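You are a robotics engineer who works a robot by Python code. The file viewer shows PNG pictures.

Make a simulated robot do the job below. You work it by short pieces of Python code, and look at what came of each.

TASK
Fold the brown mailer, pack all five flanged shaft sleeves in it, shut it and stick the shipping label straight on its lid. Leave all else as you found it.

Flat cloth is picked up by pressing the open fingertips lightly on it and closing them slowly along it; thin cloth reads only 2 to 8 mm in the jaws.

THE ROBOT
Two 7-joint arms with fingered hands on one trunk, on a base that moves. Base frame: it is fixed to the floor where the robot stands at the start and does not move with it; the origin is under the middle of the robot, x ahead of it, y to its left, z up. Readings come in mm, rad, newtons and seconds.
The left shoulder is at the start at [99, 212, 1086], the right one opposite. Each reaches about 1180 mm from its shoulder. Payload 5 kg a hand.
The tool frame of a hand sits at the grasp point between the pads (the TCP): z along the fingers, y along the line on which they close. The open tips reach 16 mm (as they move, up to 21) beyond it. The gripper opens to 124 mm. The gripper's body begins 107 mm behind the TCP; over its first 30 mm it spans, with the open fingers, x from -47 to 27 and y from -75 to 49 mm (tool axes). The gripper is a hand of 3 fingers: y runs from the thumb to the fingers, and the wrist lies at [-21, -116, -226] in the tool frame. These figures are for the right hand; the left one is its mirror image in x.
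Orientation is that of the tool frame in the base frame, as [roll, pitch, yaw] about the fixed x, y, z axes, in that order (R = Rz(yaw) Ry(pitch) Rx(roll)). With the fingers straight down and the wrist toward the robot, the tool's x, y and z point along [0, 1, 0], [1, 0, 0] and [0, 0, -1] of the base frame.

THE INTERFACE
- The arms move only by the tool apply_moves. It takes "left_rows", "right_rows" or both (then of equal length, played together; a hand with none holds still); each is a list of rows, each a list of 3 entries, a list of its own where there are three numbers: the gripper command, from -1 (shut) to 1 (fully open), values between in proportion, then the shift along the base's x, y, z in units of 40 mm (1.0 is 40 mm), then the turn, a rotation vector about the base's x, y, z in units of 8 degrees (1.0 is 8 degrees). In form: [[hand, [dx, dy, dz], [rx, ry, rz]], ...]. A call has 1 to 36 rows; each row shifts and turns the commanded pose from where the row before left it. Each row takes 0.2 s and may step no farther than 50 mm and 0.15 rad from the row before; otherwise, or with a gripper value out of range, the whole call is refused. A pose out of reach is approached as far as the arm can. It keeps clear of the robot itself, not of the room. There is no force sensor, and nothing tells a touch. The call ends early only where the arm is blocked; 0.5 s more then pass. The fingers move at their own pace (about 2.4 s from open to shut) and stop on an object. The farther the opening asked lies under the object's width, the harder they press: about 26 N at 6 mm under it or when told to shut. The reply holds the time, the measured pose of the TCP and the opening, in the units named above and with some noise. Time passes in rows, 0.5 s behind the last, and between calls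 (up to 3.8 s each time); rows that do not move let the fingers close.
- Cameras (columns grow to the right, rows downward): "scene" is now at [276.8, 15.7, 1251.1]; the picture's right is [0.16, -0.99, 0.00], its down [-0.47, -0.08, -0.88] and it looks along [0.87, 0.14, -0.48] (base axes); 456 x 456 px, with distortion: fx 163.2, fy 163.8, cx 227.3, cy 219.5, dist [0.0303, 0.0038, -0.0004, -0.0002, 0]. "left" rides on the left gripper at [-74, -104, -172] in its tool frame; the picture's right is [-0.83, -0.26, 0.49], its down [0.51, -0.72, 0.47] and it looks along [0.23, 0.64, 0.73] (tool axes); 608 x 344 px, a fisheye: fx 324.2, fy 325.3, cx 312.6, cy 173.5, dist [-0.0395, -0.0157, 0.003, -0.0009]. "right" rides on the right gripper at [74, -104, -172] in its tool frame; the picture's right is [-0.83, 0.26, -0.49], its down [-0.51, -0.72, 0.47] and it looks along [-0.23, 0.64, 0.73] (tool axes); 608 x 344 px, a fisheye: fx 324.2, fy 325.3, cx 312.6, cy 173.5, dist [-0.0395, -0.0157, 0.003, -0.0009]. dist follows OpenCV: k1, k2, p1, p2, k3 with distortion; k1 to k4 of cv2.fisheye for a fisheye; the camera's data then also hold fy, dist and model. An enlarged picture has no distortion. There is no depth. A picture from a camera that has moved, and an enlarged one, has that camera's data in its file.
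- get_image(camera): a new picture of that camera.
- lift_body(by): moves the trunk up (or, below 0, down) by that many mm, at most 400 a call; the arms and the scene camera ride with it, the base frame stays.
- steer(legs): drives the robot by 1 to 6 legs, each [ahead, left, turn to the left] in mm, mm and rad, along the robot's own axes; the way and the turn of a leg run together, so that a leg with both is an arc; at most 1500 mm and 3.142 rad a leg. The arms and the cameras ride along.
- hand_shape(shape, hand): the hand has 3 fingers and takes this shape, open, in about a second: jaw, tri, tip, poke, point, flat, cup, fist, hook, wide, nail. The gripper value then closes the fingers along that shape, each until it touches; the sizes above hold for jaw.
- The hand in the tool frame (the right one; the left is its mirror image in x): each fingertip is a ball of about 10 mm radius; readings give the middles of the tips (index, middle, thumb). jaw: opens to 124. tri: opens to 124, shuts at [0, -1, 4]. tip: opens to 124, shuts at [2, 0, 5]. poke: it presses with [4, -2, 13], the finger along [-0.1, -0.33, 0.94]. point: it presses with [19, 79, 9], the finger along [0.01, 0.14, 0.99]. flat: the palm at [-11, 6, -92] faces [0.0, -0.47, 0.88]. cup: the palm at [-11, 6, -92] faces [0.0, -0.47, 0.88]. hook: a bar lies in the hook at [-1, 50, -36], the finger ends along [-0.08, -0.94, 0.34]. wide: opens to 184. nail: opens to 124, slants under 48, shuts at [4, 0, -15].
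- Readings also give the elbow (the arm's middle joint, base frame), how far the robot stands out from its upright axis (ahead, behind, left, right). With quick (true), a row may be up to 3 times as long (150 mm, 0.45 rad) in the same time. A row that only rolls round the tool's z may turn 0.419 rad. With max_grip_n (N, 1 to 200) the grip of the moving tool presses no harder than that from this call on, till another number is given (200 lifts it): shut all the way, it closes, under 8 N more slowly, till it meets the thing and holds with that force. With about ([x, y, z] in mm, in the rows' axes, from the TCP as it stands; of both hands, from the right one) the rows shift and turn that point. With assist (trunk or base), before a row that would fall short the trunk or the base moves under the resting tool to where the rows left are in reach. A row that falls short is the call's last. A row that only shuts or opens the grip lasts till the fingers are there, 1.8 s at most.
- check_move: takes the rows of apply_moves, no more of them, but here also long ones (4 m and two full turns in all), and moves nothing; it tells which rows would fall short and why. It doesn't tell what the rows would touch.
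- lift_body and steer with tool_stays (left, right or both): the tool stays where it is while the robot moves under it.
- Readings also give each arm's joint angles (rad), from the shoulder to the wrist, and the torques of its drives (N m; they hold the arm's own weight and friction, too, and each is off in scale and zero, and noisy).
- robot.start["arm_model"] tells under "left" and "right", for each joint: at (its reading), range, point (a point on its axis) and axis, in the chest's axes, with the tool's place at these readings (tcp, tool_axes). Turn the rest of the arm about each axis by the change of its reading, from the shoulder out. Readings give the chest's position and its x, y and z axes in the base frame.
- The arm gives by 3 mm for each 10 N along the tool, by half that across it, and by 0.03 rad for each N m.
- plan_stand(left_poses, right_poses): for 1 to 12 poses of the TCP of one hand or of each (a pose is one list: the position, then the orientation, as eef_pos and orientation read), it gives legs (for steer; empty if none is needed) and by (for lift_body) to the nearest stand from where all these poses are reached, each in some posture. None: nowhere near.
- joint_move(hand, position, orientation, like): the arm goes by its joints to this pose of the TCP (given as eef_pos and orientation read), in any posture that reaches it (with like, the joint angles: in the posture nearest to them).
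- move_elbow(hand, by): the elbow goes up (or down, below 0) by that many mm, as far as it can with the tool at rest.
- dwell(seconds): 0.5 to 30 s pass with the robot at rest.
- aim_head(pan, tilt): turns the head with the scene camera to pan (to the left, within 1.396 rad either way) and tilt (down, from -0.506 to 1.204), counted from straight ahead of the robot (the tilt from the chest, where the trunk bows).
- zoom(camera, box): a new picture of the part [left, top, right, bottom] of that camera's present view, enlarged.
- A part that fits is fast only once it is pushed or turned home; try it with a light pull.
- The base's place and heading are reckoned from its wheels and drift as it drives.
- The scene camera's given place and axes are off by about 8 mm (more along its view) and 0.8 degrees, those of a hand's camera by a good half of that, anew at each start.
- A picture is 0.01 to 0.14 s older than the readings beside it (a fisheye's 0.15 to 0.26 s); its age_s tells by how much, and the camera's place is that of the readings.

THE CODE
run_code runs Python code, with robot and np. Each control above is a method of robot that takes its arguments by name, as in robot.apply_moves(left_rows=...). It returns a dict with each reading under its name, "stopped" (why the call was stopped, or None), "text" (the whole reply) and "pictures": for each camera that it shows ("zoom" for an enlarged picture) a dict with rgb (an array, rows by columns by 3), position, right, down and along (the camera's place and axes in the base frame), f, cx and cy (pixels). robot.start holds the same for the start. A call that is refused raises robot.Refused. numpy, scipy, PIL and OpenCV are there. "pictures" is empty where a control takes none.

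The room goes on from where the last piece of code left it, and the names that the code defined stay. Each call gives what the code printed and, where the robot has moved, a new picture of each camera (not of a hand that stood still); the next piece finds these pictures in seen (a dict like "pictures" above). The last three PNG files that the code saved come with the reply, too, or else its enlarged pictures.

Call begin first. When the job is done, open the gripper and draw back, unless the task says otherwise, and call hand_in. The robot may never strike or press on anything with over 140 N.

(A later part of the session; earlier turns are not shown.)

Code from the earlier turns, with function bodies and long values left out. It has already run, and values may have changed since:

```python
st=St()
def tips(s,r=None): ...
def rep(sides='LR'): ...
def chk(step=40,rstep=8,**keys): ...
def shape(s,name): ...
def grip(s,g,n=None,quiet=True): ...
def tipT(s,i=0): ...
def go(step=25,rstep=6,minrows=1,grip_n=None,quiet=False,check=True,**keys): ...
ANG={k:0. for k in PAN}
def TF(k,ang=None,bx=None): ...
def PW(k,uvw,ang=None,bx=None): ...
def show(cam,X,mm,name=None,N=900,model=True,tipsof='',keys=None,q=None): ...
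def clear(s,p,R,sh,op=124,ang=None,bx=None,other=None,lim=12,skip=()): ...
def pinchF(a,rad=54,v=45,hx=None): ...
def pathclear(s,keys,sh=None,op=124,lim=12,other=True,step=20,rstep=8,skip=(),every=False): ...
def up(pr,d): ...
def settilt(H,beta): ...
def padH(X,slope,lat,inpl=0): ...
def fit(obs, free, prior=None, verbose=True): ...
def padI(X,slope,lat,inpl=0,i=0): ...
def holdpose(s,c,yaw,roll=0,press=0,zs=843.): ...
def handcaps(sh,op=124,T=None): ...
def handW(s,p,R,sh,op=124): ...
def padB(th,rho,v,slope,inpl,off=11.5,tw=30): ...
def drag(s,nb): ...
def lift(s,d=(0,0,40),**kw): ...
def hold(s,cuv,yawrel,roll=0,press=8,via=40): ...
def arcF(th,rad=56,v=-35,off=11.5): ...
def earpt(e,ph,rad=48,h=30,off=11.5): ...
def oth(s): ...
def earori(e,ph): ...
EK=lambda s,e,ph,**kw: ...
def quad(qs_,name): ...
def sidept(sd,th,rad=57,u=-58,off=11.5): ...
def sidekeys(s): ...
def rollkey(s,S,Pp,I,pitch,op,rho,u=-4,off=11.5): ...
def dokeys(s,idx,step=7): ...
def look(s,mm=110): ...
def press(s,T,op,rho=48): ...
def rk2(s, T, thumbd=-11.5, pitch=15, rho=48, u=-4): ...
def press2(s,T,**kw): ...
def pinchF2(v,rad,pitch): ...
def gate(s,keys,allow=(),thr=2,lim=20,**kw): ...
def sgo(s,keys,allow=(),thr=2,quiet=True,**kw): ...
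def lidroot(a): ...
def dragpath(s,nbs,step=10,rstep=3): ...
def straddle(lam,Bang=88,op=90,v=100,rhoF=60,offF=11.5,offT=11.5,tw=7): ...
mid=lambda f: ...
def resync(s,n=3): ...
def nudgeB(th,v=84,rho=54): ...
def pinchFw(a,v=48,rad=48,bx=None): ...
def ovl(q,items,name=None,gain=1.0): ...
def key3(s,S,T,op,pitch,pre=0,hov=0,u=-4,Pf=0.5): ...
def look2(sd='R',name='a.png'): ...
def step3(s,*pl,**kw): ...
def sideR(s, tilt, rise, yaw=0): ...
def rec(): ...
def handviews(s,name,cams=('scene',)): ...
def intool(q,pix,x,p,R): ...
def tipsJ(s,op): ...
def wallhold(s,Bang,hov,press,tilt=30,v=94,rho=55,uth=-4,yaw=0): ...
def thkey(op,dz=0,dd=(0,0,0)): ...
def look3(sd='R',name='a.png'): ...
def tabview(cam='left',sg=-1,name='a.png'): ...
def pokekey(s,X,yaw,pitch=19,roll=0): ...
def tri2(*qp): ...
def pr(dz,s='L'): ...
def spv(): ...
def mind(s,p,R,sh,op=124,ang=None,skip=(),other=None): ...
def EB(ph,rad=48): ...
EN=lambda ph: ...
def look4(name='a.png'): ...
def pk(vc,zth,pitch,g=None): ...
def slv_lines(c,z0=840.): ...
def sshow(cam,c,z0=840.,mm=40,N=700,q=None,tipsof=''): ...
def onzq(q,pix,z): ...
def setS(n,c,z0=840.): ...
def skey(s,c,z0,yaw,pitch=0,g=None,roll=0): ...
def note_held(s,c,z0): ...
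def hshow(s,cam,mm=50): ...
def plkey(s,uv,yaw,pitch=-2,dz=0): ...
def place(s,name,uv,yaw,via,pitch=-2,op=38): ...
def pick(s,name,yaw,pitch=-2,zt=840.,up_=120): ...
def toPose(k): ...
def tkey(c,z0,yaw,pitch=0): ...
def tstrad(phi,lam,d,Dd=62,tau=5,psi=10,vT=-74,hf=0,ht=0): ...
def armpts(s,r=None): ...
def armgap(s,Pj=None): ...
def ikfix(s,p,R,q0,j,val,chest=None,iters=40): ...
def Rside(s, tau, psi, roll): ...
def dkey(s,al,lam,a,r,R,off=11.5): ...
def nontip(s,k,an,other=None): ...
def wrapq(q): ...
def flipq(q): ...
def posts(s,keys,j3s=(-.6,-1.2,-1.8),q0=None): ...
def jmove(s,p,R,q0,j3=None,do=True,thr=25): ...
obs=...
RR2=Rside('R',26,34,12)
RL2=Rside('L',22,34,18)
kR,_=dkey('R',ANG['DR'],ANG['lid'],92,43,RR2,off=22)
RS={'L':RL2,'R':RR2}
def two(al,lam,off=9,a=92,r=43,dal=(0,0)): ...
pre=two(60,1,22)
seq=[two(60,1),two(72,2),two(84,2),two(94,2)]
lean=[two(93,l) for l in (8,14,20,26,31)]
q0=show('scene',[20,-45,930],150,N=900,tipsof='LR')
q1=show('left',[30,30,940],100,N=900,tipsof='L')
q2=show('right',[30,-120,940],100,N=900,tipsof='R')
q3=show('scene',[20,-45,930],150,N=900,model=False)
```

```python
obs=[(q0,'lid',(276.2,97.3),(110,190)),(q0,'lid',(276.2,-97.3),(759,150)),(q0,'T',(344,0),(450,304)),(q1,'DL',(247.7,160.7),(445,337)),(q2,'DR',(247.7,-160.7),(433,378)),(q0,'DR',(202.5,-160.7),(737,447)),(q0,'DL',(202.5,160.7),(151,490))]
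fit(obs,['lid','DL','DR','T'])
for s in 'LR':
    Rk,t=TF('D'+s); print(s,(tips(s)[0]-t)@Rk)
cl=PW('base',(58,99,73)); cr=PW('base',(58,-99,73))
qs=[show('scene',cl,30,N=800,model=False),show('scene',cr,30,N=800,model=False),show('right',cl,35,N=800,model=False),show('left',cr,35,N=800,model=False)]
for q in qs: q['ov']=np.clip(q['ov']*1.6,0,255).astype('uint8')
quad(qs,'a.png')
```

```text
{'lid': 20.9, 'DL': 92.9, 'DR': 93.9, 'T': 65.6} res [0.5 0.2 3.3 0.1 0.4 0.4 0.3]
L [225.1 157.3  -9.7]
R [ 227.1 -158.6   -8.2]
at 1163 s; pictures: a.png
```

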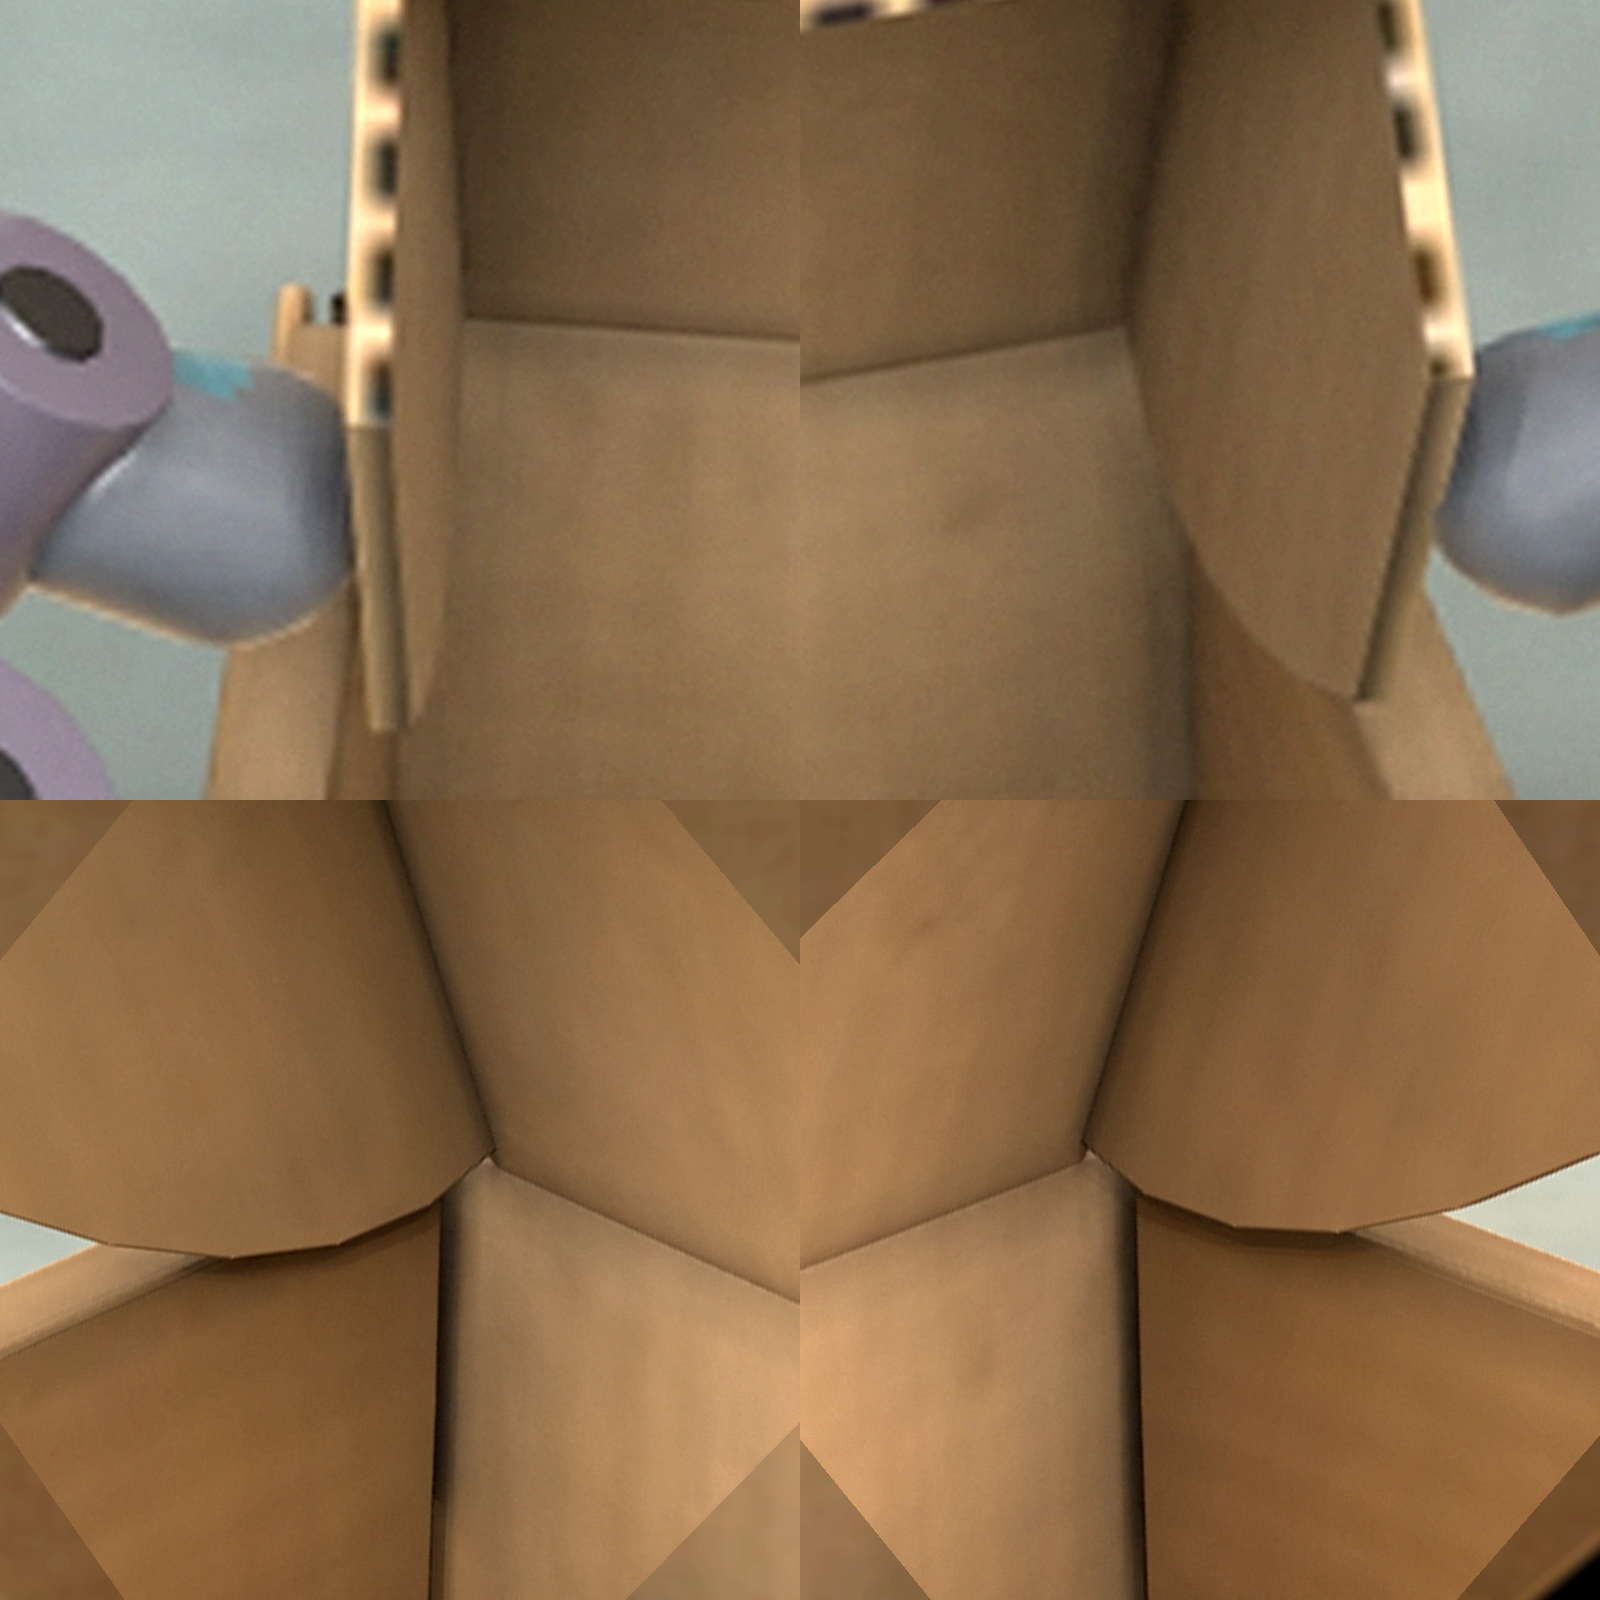

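```python
pL,RL_=st.cmd['L']; pR,RR_=st.cmd['R']
go(L=[(pL+[0,7,0],RL_)],R=[(pR+[0,-7,0],RR_)],step=1,quiet=True)
q0=show('scene',[20,-45,930],150,N=900,tipsof='LR'); q1=show('left',[30,30,940],100,N=900,tipsof='L'); q2=show('right',[30,-120,940],100,N=900,tipsof='R'); q3=show('scene',[20,-45,930],150,N=900,model=False)
quad([q0,q3,q1,q2],'a.png')
```

```text
at 1164 s; pictures: scene, right, left, a.png
```

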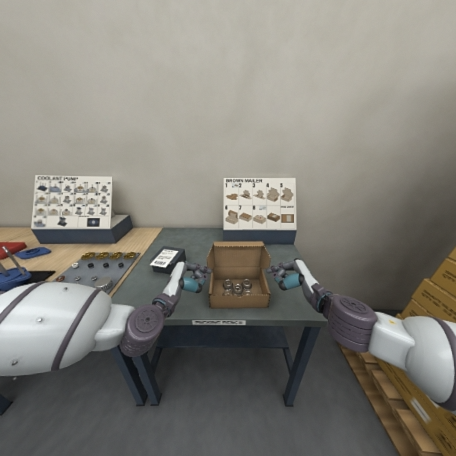

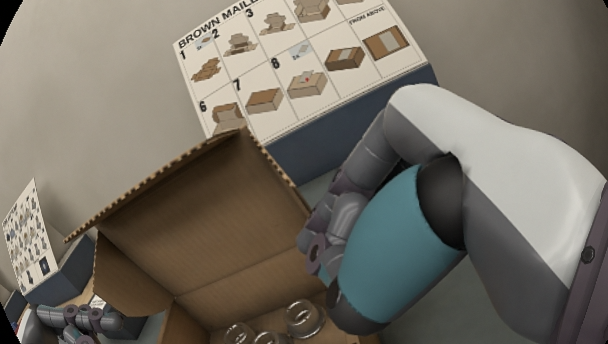

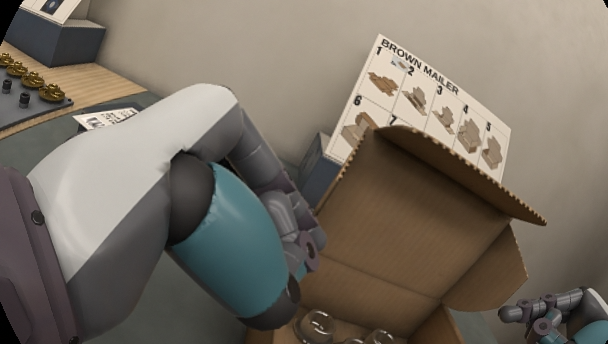

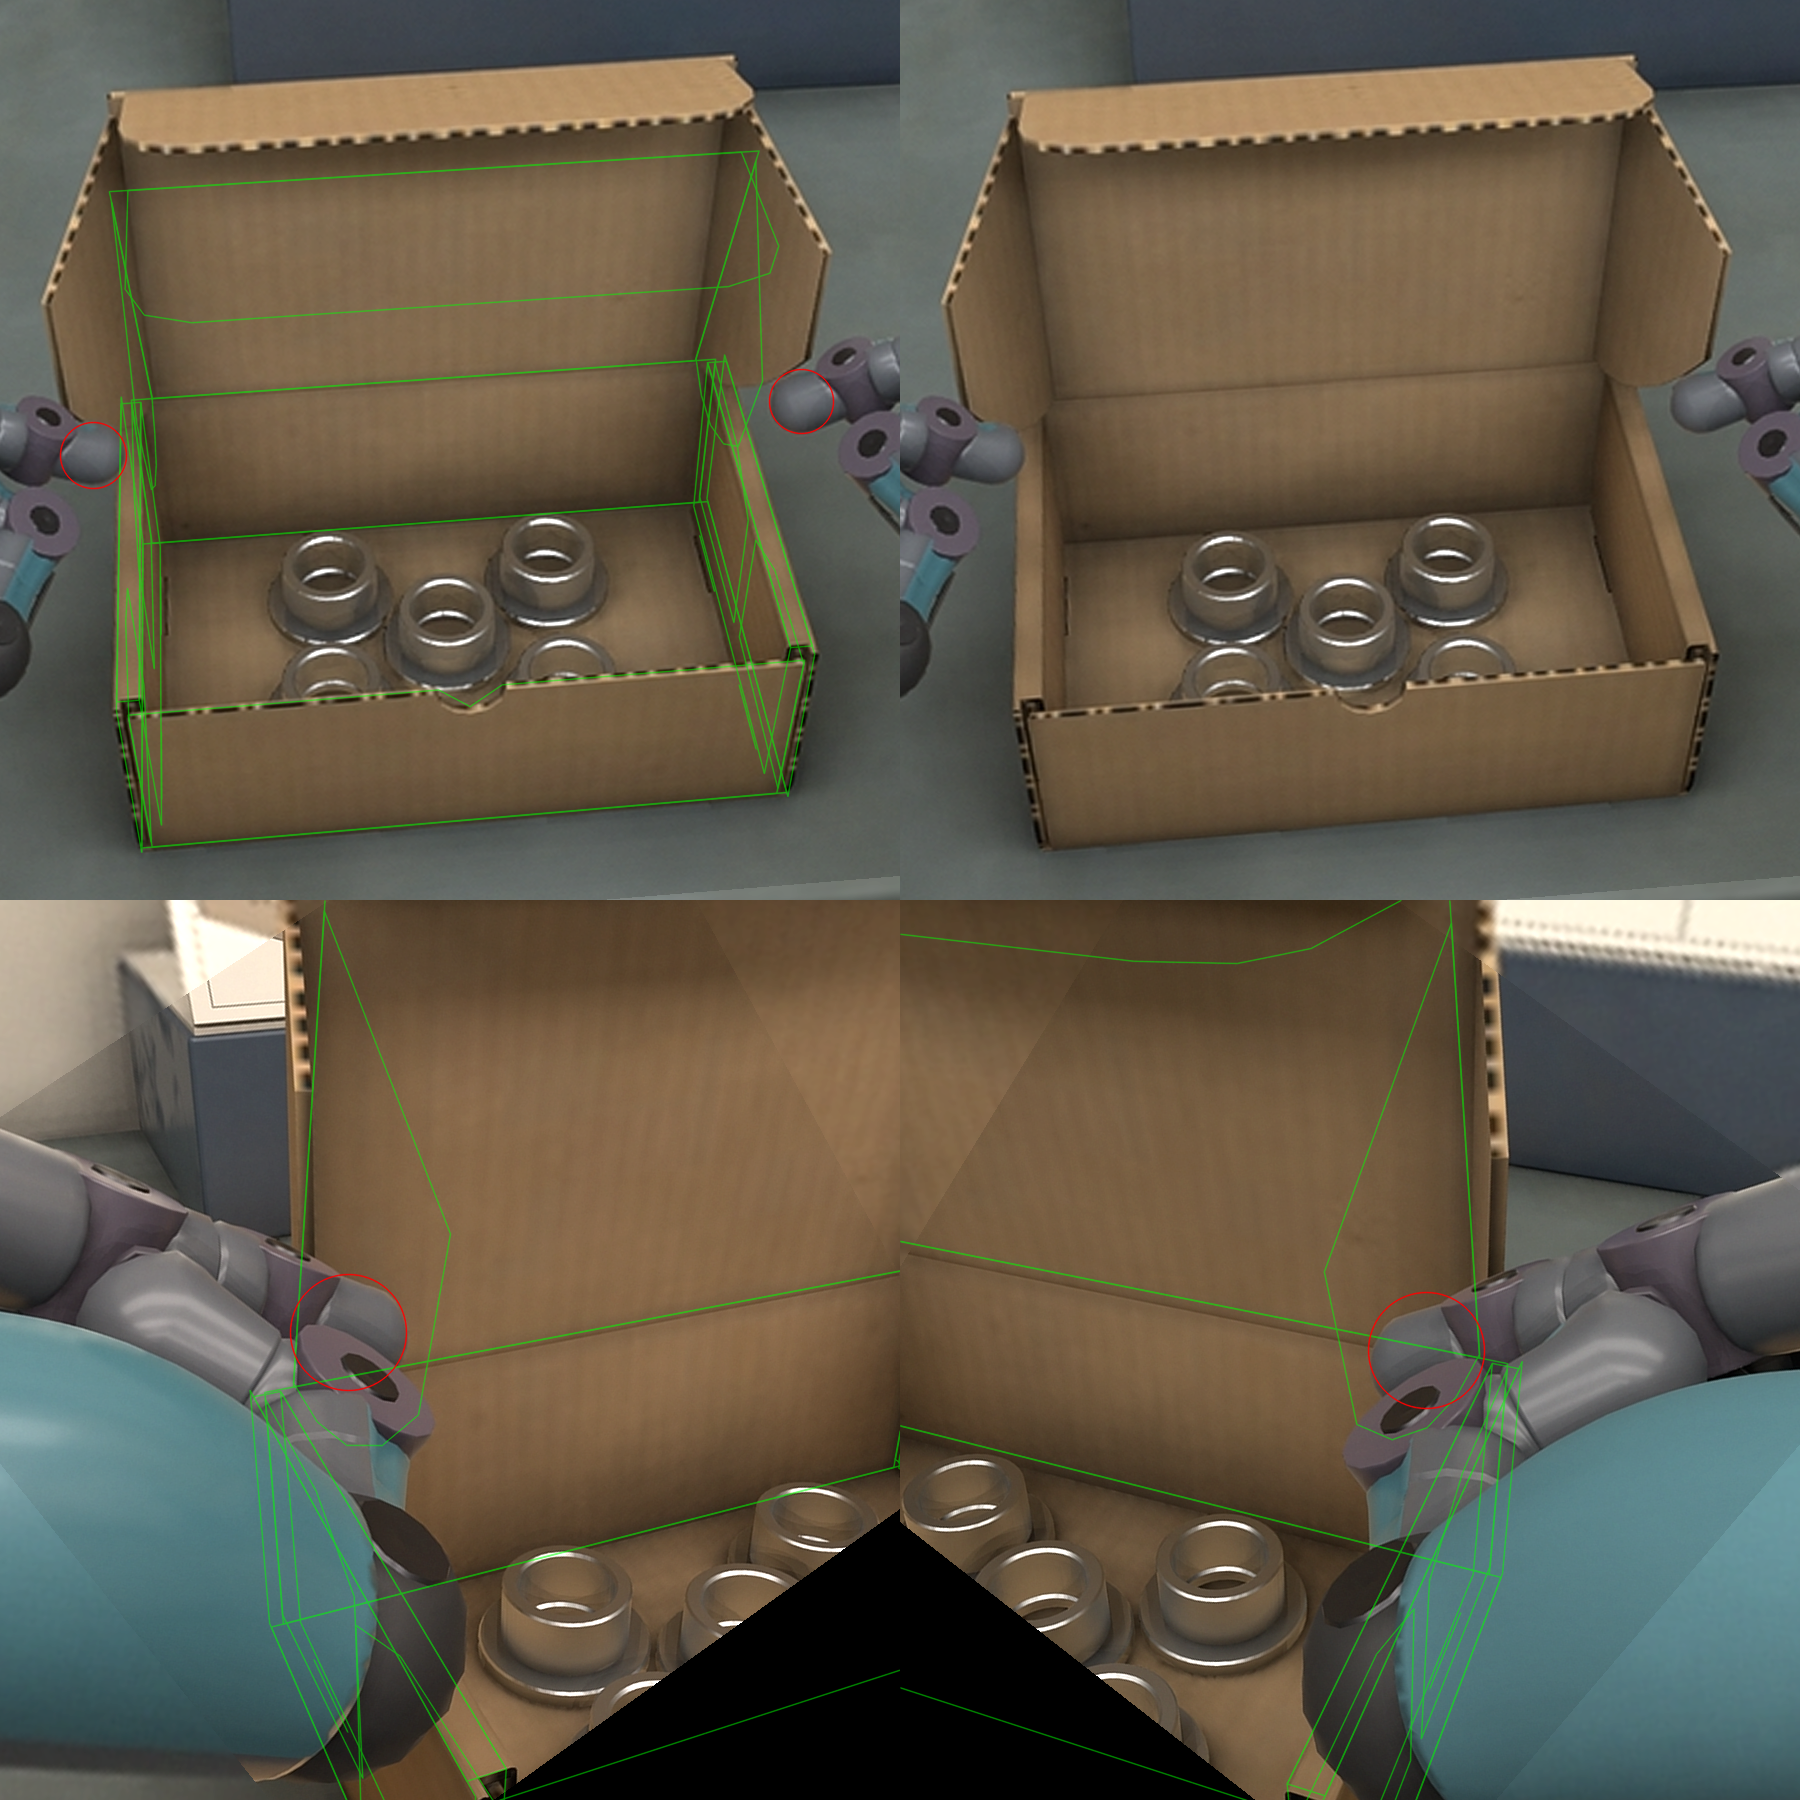

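```python
obs=[(q0,'lid',(276.2,97.3),(108,95)),(q0,'lid',(276.2,-97.3),(736,57)),(q0,'T',(344,0),(440,136)),(q0,'DL',(247.7,160.7),(46,302)),(q0,'DR',(247.7,-160.7),(828,252)),(q1,'DL',(247.7,160.7),(303,190)),(q2,'DR',(247.7,-160.7),(598,257))]
fit(obs,['lid','DL','DR','T'])
for s,(tau,roll) in (('L',(22,18)),('R',(26,12))):
  for psi in (10,20,28,34):
    R=Rside(s,tau,psi,roll); o=[nontip(s,*dkey(s,al,lam,106,21,R,off=of)) for al,lam,of in ((66,2,20),(66,2,9),(80,2,9),(95,2,9),(95,30,9),(95,58,9))]
    print(s,psi,' '.join('%.0f:%s/%s'%x for x in o))
```

```text
{'lid': 6.0, 'DL': 74.3, 'DR': 73.2, 'T': 62.6} res [2.5 2.9 2.1 5.9 3.9 5.4 9.2]
L 10 24:DL/th1 13:DL/th1 20:DL/ix1 19:DL/ix1 18:DL/ix1 18:DL/ix1
L 20 16:DL/th1 7:DL/th1 16:DL/th1 20:DL/ix1 19:DL/ix1 19:DL/ix1
L 28 11:DL/th1 2:DL/th1 11:DL/th1 20:DL/ix1 19:DL/ix1 19:DL/ix1
L 34 6:DL/th1 -1:DL/th1 7:DL/th1 17:DL/th1 19:DL/ix1 15:T/th1
R 10 24:DR/th1 15:DR/th1 20:DR/ix1 18:DR/ix1 18:DR/ix1 17:DR/ix1
R 20 17:DR/th1 9:DR/th1 17:DR/th1 19:DR/ix1 19:DR/ix1 18:DR/ix1
R 28 12:DR/th1 5:DR/th1 12:DR/th1 20:DR/ix1 19:DR/ix1 18:T/th1
R 34 9:DR/th1 3:DR/th1 9:DR/th1 18:DR/th1 19:T/th1 13:T/th1
at 1164 s; pictures: none, as the robot has not moved
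```

```python
ANG.update(lid=3,DL=66,DR=66,T=65)
def RSf(psi): return {'L':Rside('L',22,psi,18),'R':Rside('R',26,psi,12)}
def two(al,lam,psi=30,off=9,a=106,r=21,dal=(0,0),dv=(0,0)):
    Rs=RSf(psi); o={}
    for s,d,e,sg in zip('LR',dal,dv,(-1,1)):
        k=dkey(s,al+d,lam,a,r,Rs[s],off=off)[0]; o[s]=(k[0]+TF('base')[0]@[0,sg*e,0],k[1])
    return o
pre=two(66,3,20,off=22)
pL,RL_=st.cmd['L']; pR,RR_=st.cmd['R']
KLx=[(pL+[0,50,10],RL_),(pre['L'][0]+[-10,45,0],pre['L'][1]),pre['L']]; KRx=[(pR+[0,-50,10],RR_),(pre['R'][0]+[-10,-45,0],pre['R'][1]),pre['R']]
gate('L',KLx); gate('R',KRx)
go(L=KLx,R=KRx,step=12,rstep=3); print(armgap('L'),armgap('R'))
q0=show('scene',[30,-45,970],170,N=900,tipsof='LR'); q1=show('left',[50,50,990],100,N=900,tipsof='L'); q2=show('right',[50,-140,990],100,N=900,tipsof='R')
quad([q0,q0,q1,q2],'a.png')
```

```text
L 19 close: DL/ix2:9@18 lid/ix2:20@18
R 19 close: DR/ix2:9@18 lid/ix2:19@18
L poke p [  52.4   88.7 1017.1] ypr [-20.6  38.  -61.9] err [-0.6 -1.1 -1. ] rerr [-0.1 -0.2  0. ] open 0.0 elb [-357.5  593.8 1240.5]
   q [2.14, 0.96, -2.1, 1.99, 2.44, 0.53, 0.2] tau [38.34, -1.3, 15.47, 2.66, -0.71, 1.42, 0.16]
R poke p [  53.5 -172.8 1020.8] ypr [ 7.  23.4 61.7] err [-2.6 -0.1  2.2] rerr [ 0.2 -0.1  0.1] open 0.0 elb [-454.1 -631.8 1142.8]
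   q [1.6, 1.18, -1.36, 1.97, 0.26, -0.23, 2.24] tau [29.33, 12.67, 19.23, 4.66, -0.64, 0.93, -0.11]
(155, 'table') (183, 'table')
at 1168 s; pictures: scene, right, left, a.png
```

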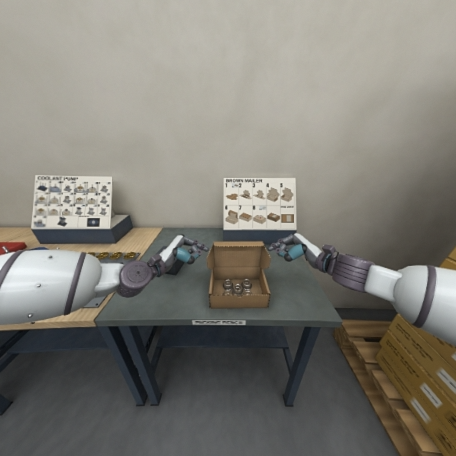

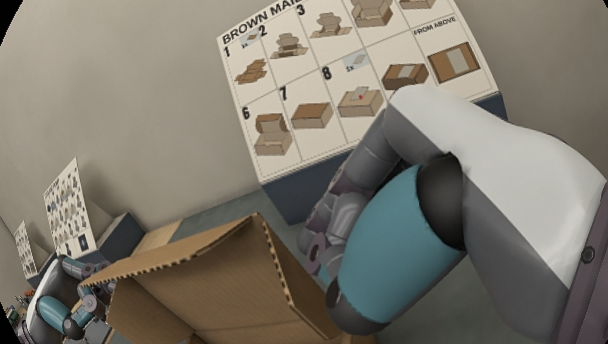

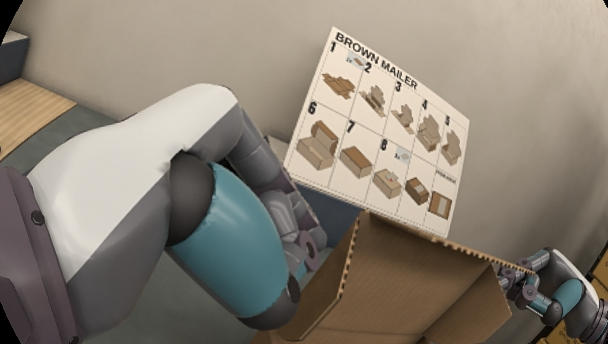

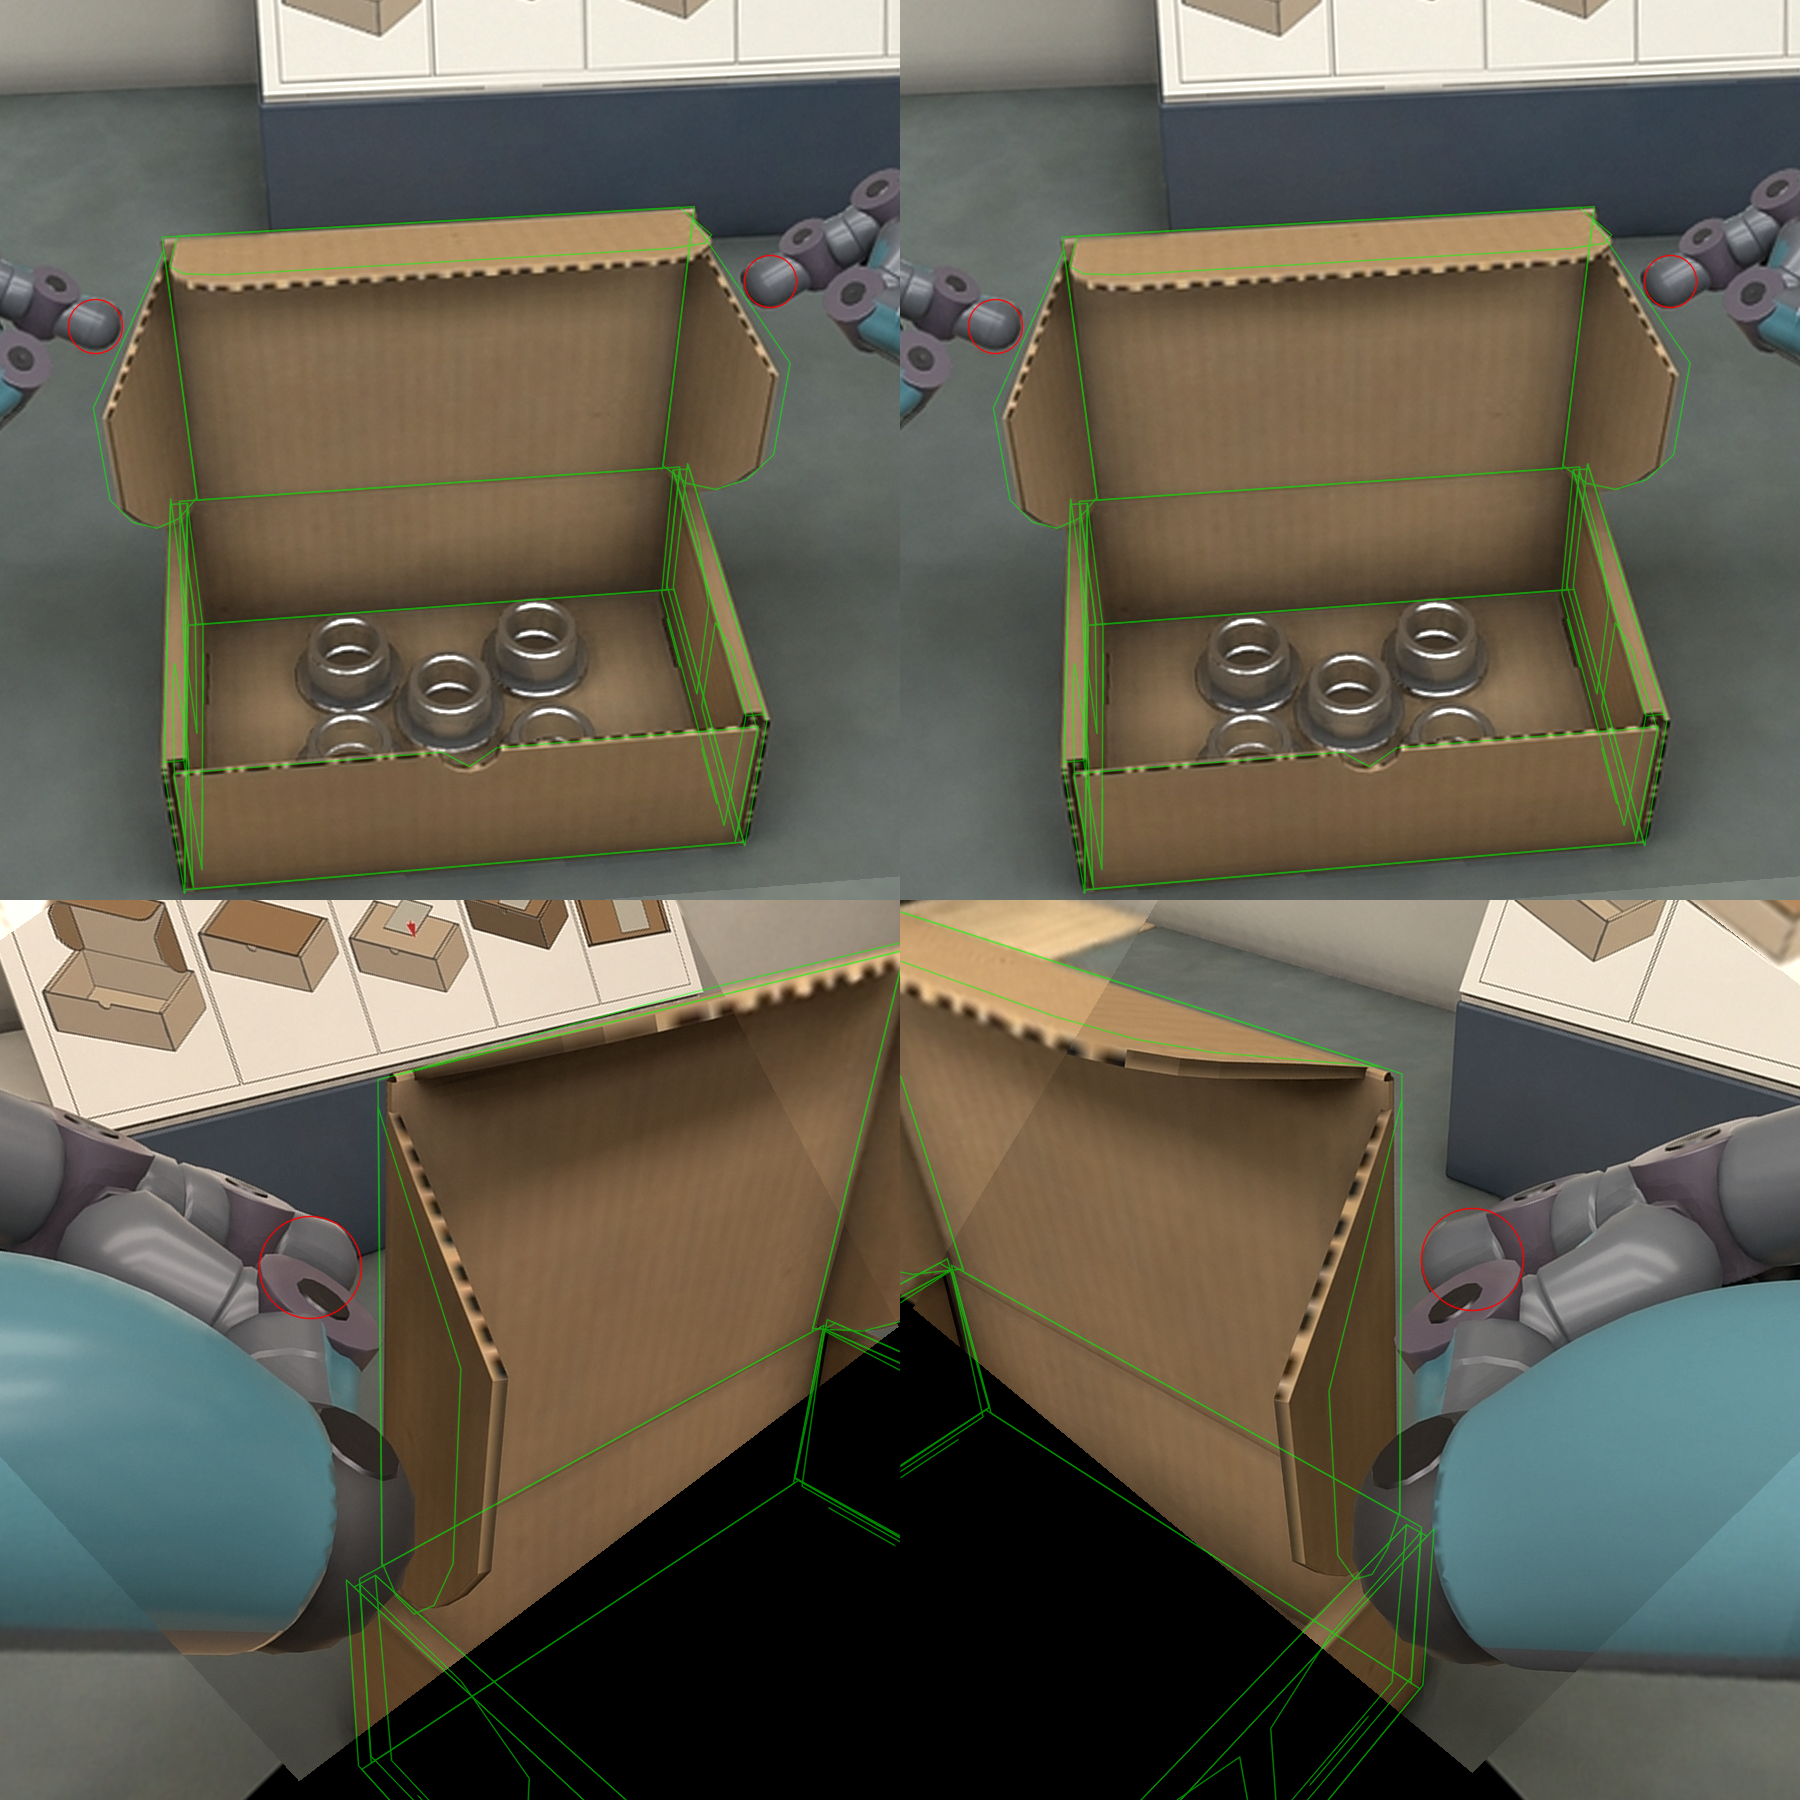

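```python
obs=[(q0,'lid',(276.2,97.3),(163,240)),(q0,'lid',(276.2,-97.3),(695,210)),(q0,'T',(344,0),(445,274)),(q0,'DL',(247.7,160.7),(106,417)),(q0,'DR',(247.7,-160.7),(777,375)),(q1,'DL',(247.7,160.7),(499,481)),(q2,'DR',(247.7,-160.7),(382,501)),(q1,'lid',(276.2,97.3),(392,177)),(q2,'lid',(276.2,-97.3),(490,175))]
fit(obs,['lid','DL','DR','T'])
l0=ANG['lid']
seq=[two(71,l0,22,r=19),two(83,l0,27,r=19),two(95,l0,30,r=19,dv=(1,1))]
go(L=[k['L'] for k in seq],R=[k['R'] for k in seq],step=3,rstep=3)
ANG.update(DL=95,DR=95); print(tipT('L'),tipT('R'))
q0=show('scene',[30,-45,970],170,N=900,tipsof='LR'); q1=show('left',[50,50,990],100,N=900,tipsof='L'); q2=show('right',[50,-140,990],100,N=900,tipsof='R')
quad([q0,q0,q1,q2],'a.png')
```

```text
{'lid': 4.3, 'DL': 70.5, 'DR': 71.8, 'T': 65.6} res [0.9 0.5 1.4 0.4 0.5 0.7 0.7 1.7 1. ]
L poke p [  39.2   68.1 1015.5] ypr [-10.1  37.8 -61.9] err [-1.3  1.4 -1.6] rerr [-0.1 -0.2  0.4] open 0.0 elb [-331.3  569.8 1251.7]
   q [2.17, 0.89, -2.16, 2.1, 2.68, 0.85, 0.04] tau [38.19, -6.24, 16.0, 5.18, -1.74, 0.25, 0.15]
R poke p [  40.1 -151.  1018.9] ypr [-3.4 23.1 61.5] err [-2.8 -1.2  1.3] rerr [-0. -0. -0.] open 0.0 elb [-451.3 -625.8 1112.2]
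   q [1.45, 1.13, -1.23, 2.1, 0.06, -0.55, 2.41] tau [27.52, 10.51, 17.71, 8.65, -0.92, 1.77, -0.06]
[-3.4  2.   3.9] [3.4 2.  3.7]
at 1171 s; pictures: scene, right, left, a.png
```

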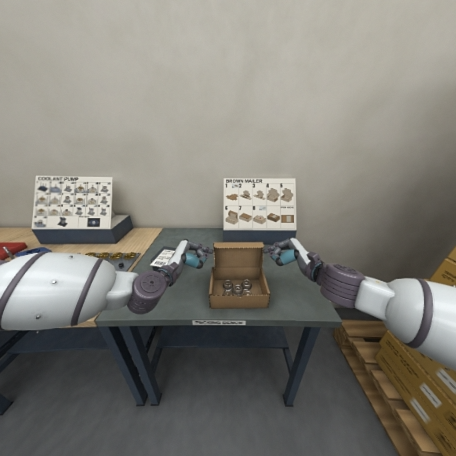

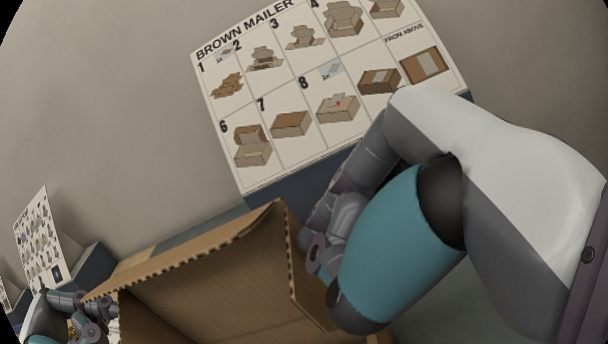

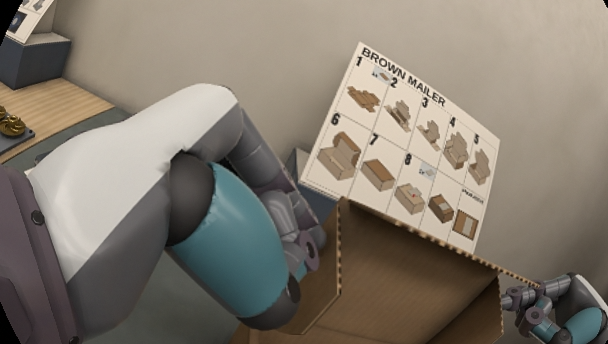

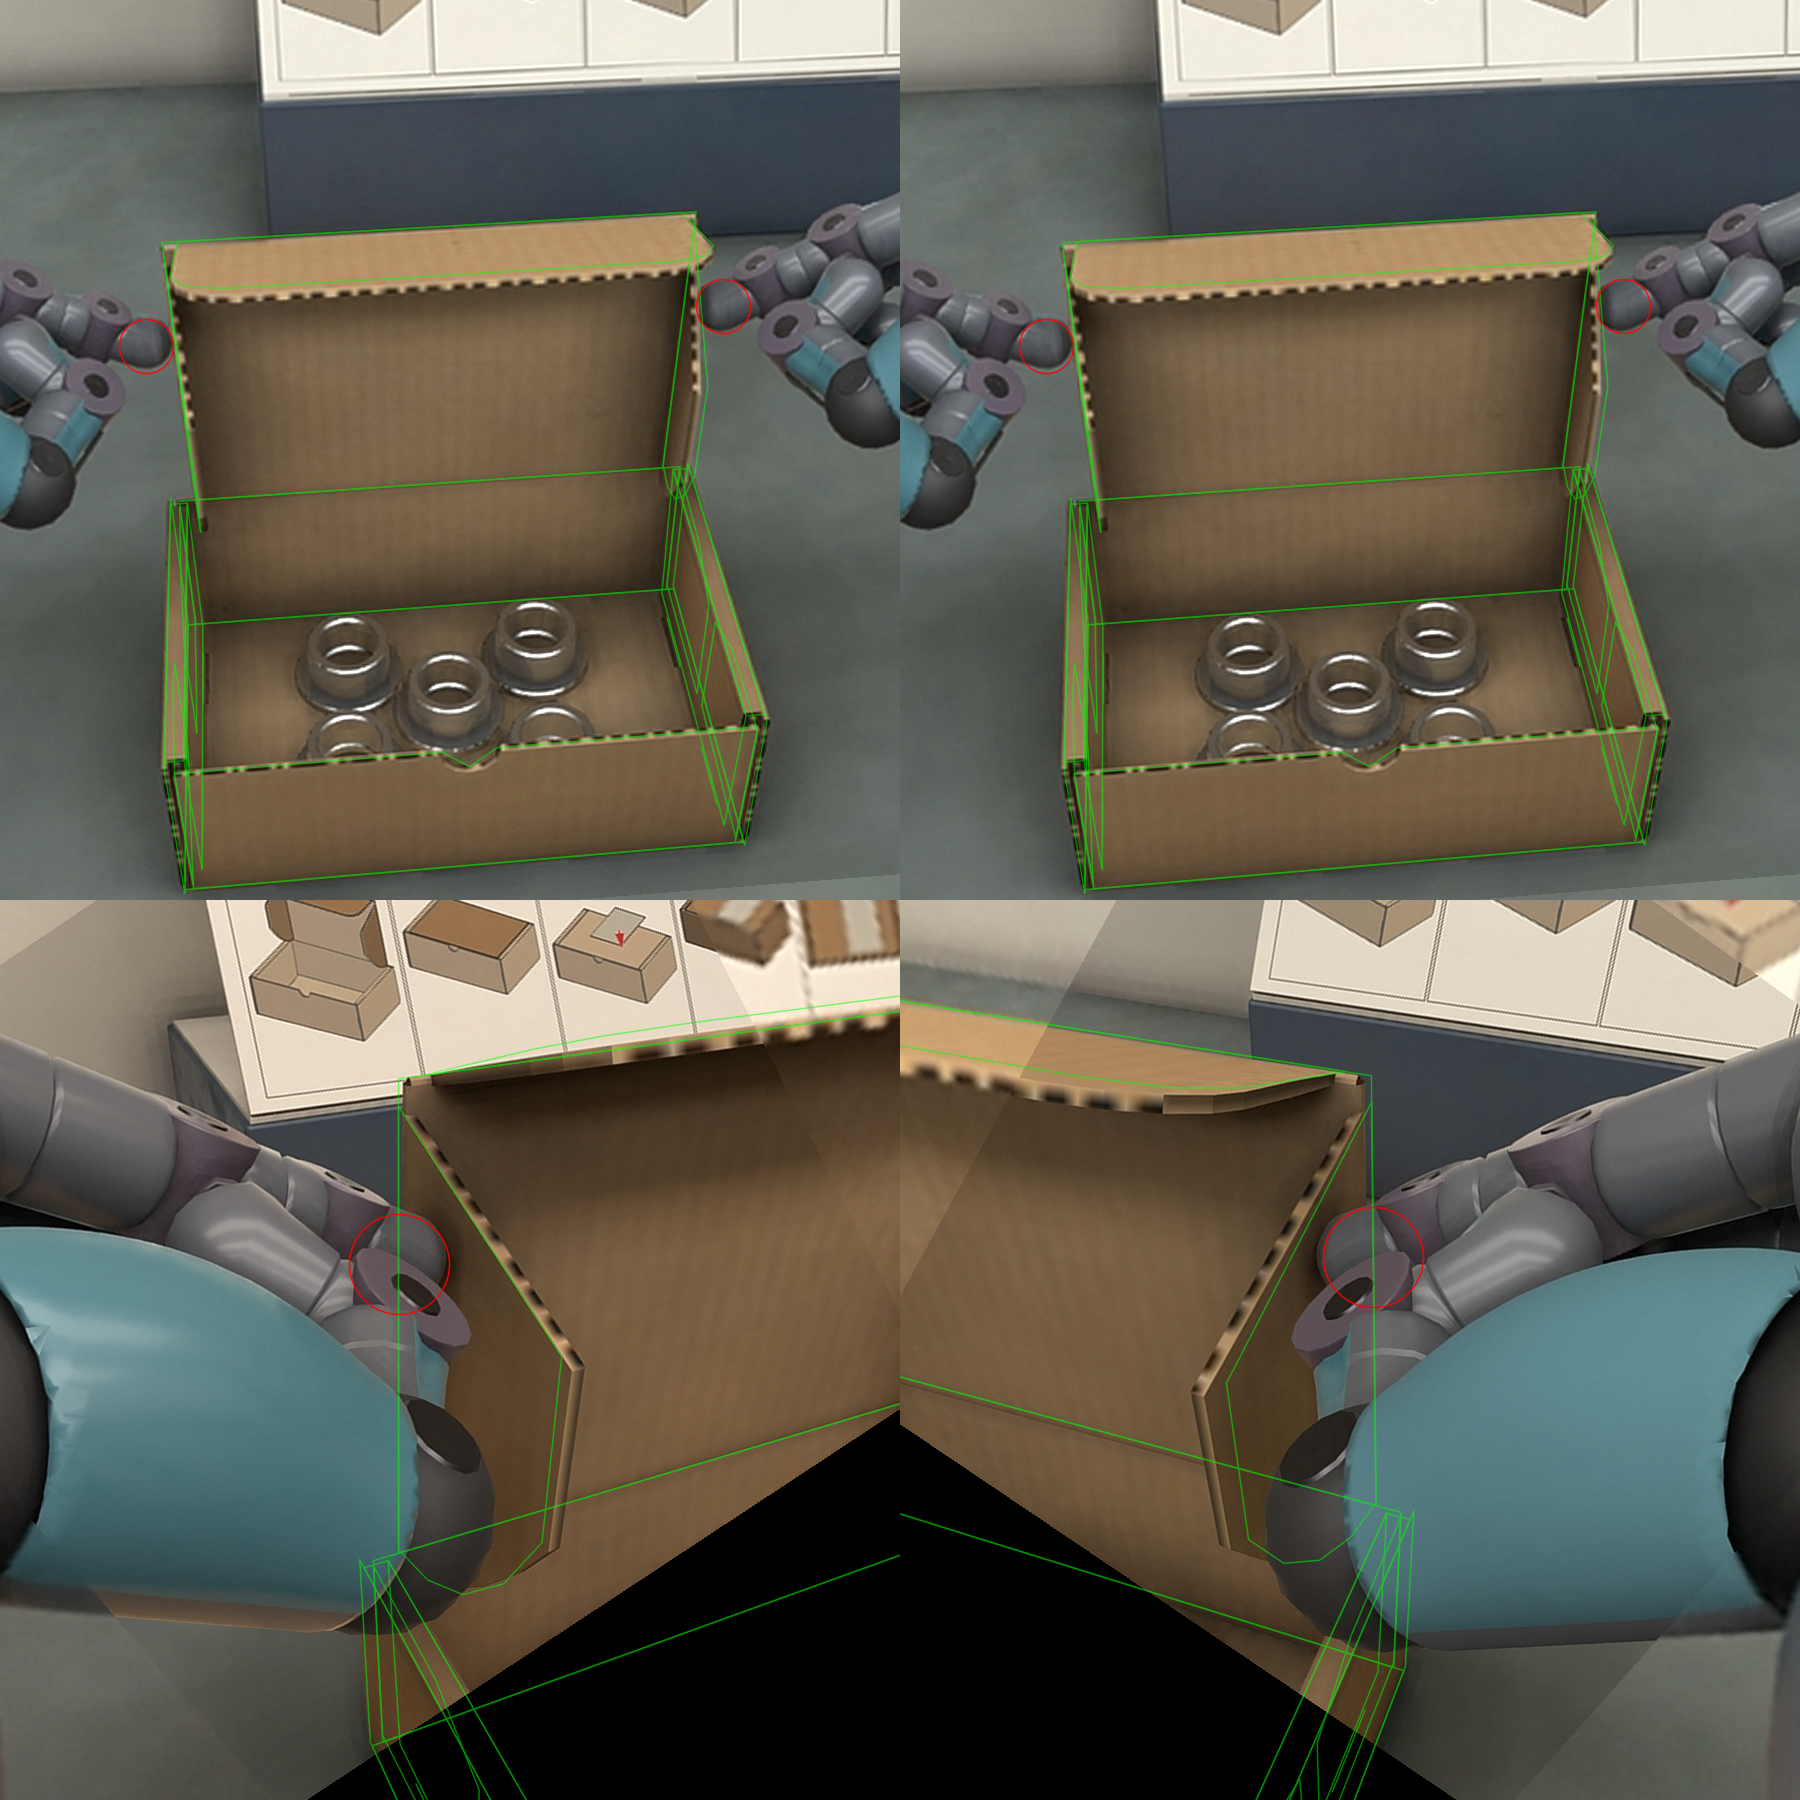

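```python
lean=[two(95,l,30,r=19,dv=(1,1)) for l in (11,18,25,32,39)]
go(L=[k['L'] for k in lean],R=[k['R'] for k in lean],step=6)
ANG.update(DL=96,DR=96,lid=38); print(tipT('L'),tipT('R'))
q0=show('scene',[20,-45,930],150,N=900,tipsof='LR'); q1=show('left',[10,40,960],100,N=900,tipsof='L'); q2=show('right',[10,-130,960],100,N=900,tipsof='R'); q3=show('scene',[20,-45,930],150,N=900,model=False)
quad([q0,q3,q1,q2],'a.png')
```

```text
L poke p [-15.1  66.9 984. ] ypr [-10.5  37.8 -61.9] err [-1.   0.9  0.7] rerr [-0.1 -0.2  0.1] open 0.0 elb [-340.   578.  1233.2]
   q [2.12, 0.91, -2.2, 2.19, 2.61, 0.95, 0.03] tau [34.78, -2.04, 13.38, 4.34, -1.37, 0.9, 0.19]
R poke p [ -13.1 -149.6  985.6] ypr [-3.3 23.  61.7] err [-1.5  0.9  1.7] rerr [0.2 0.  0.2] open 0.0 elb [-486.2 -638.9 1102.4]
   q [1.32, 1.19, -1.2, 2.2, -0.11, -0.58, 2.52] tau [24.9, 16.11, 16.33, 7.38, -1.0, 0.58, -0.13]
[-4.8  1.2  4.2] [ 4.9 -0.5  2.8]
at 1174 s; pictures: scene, right, left, a.png
```

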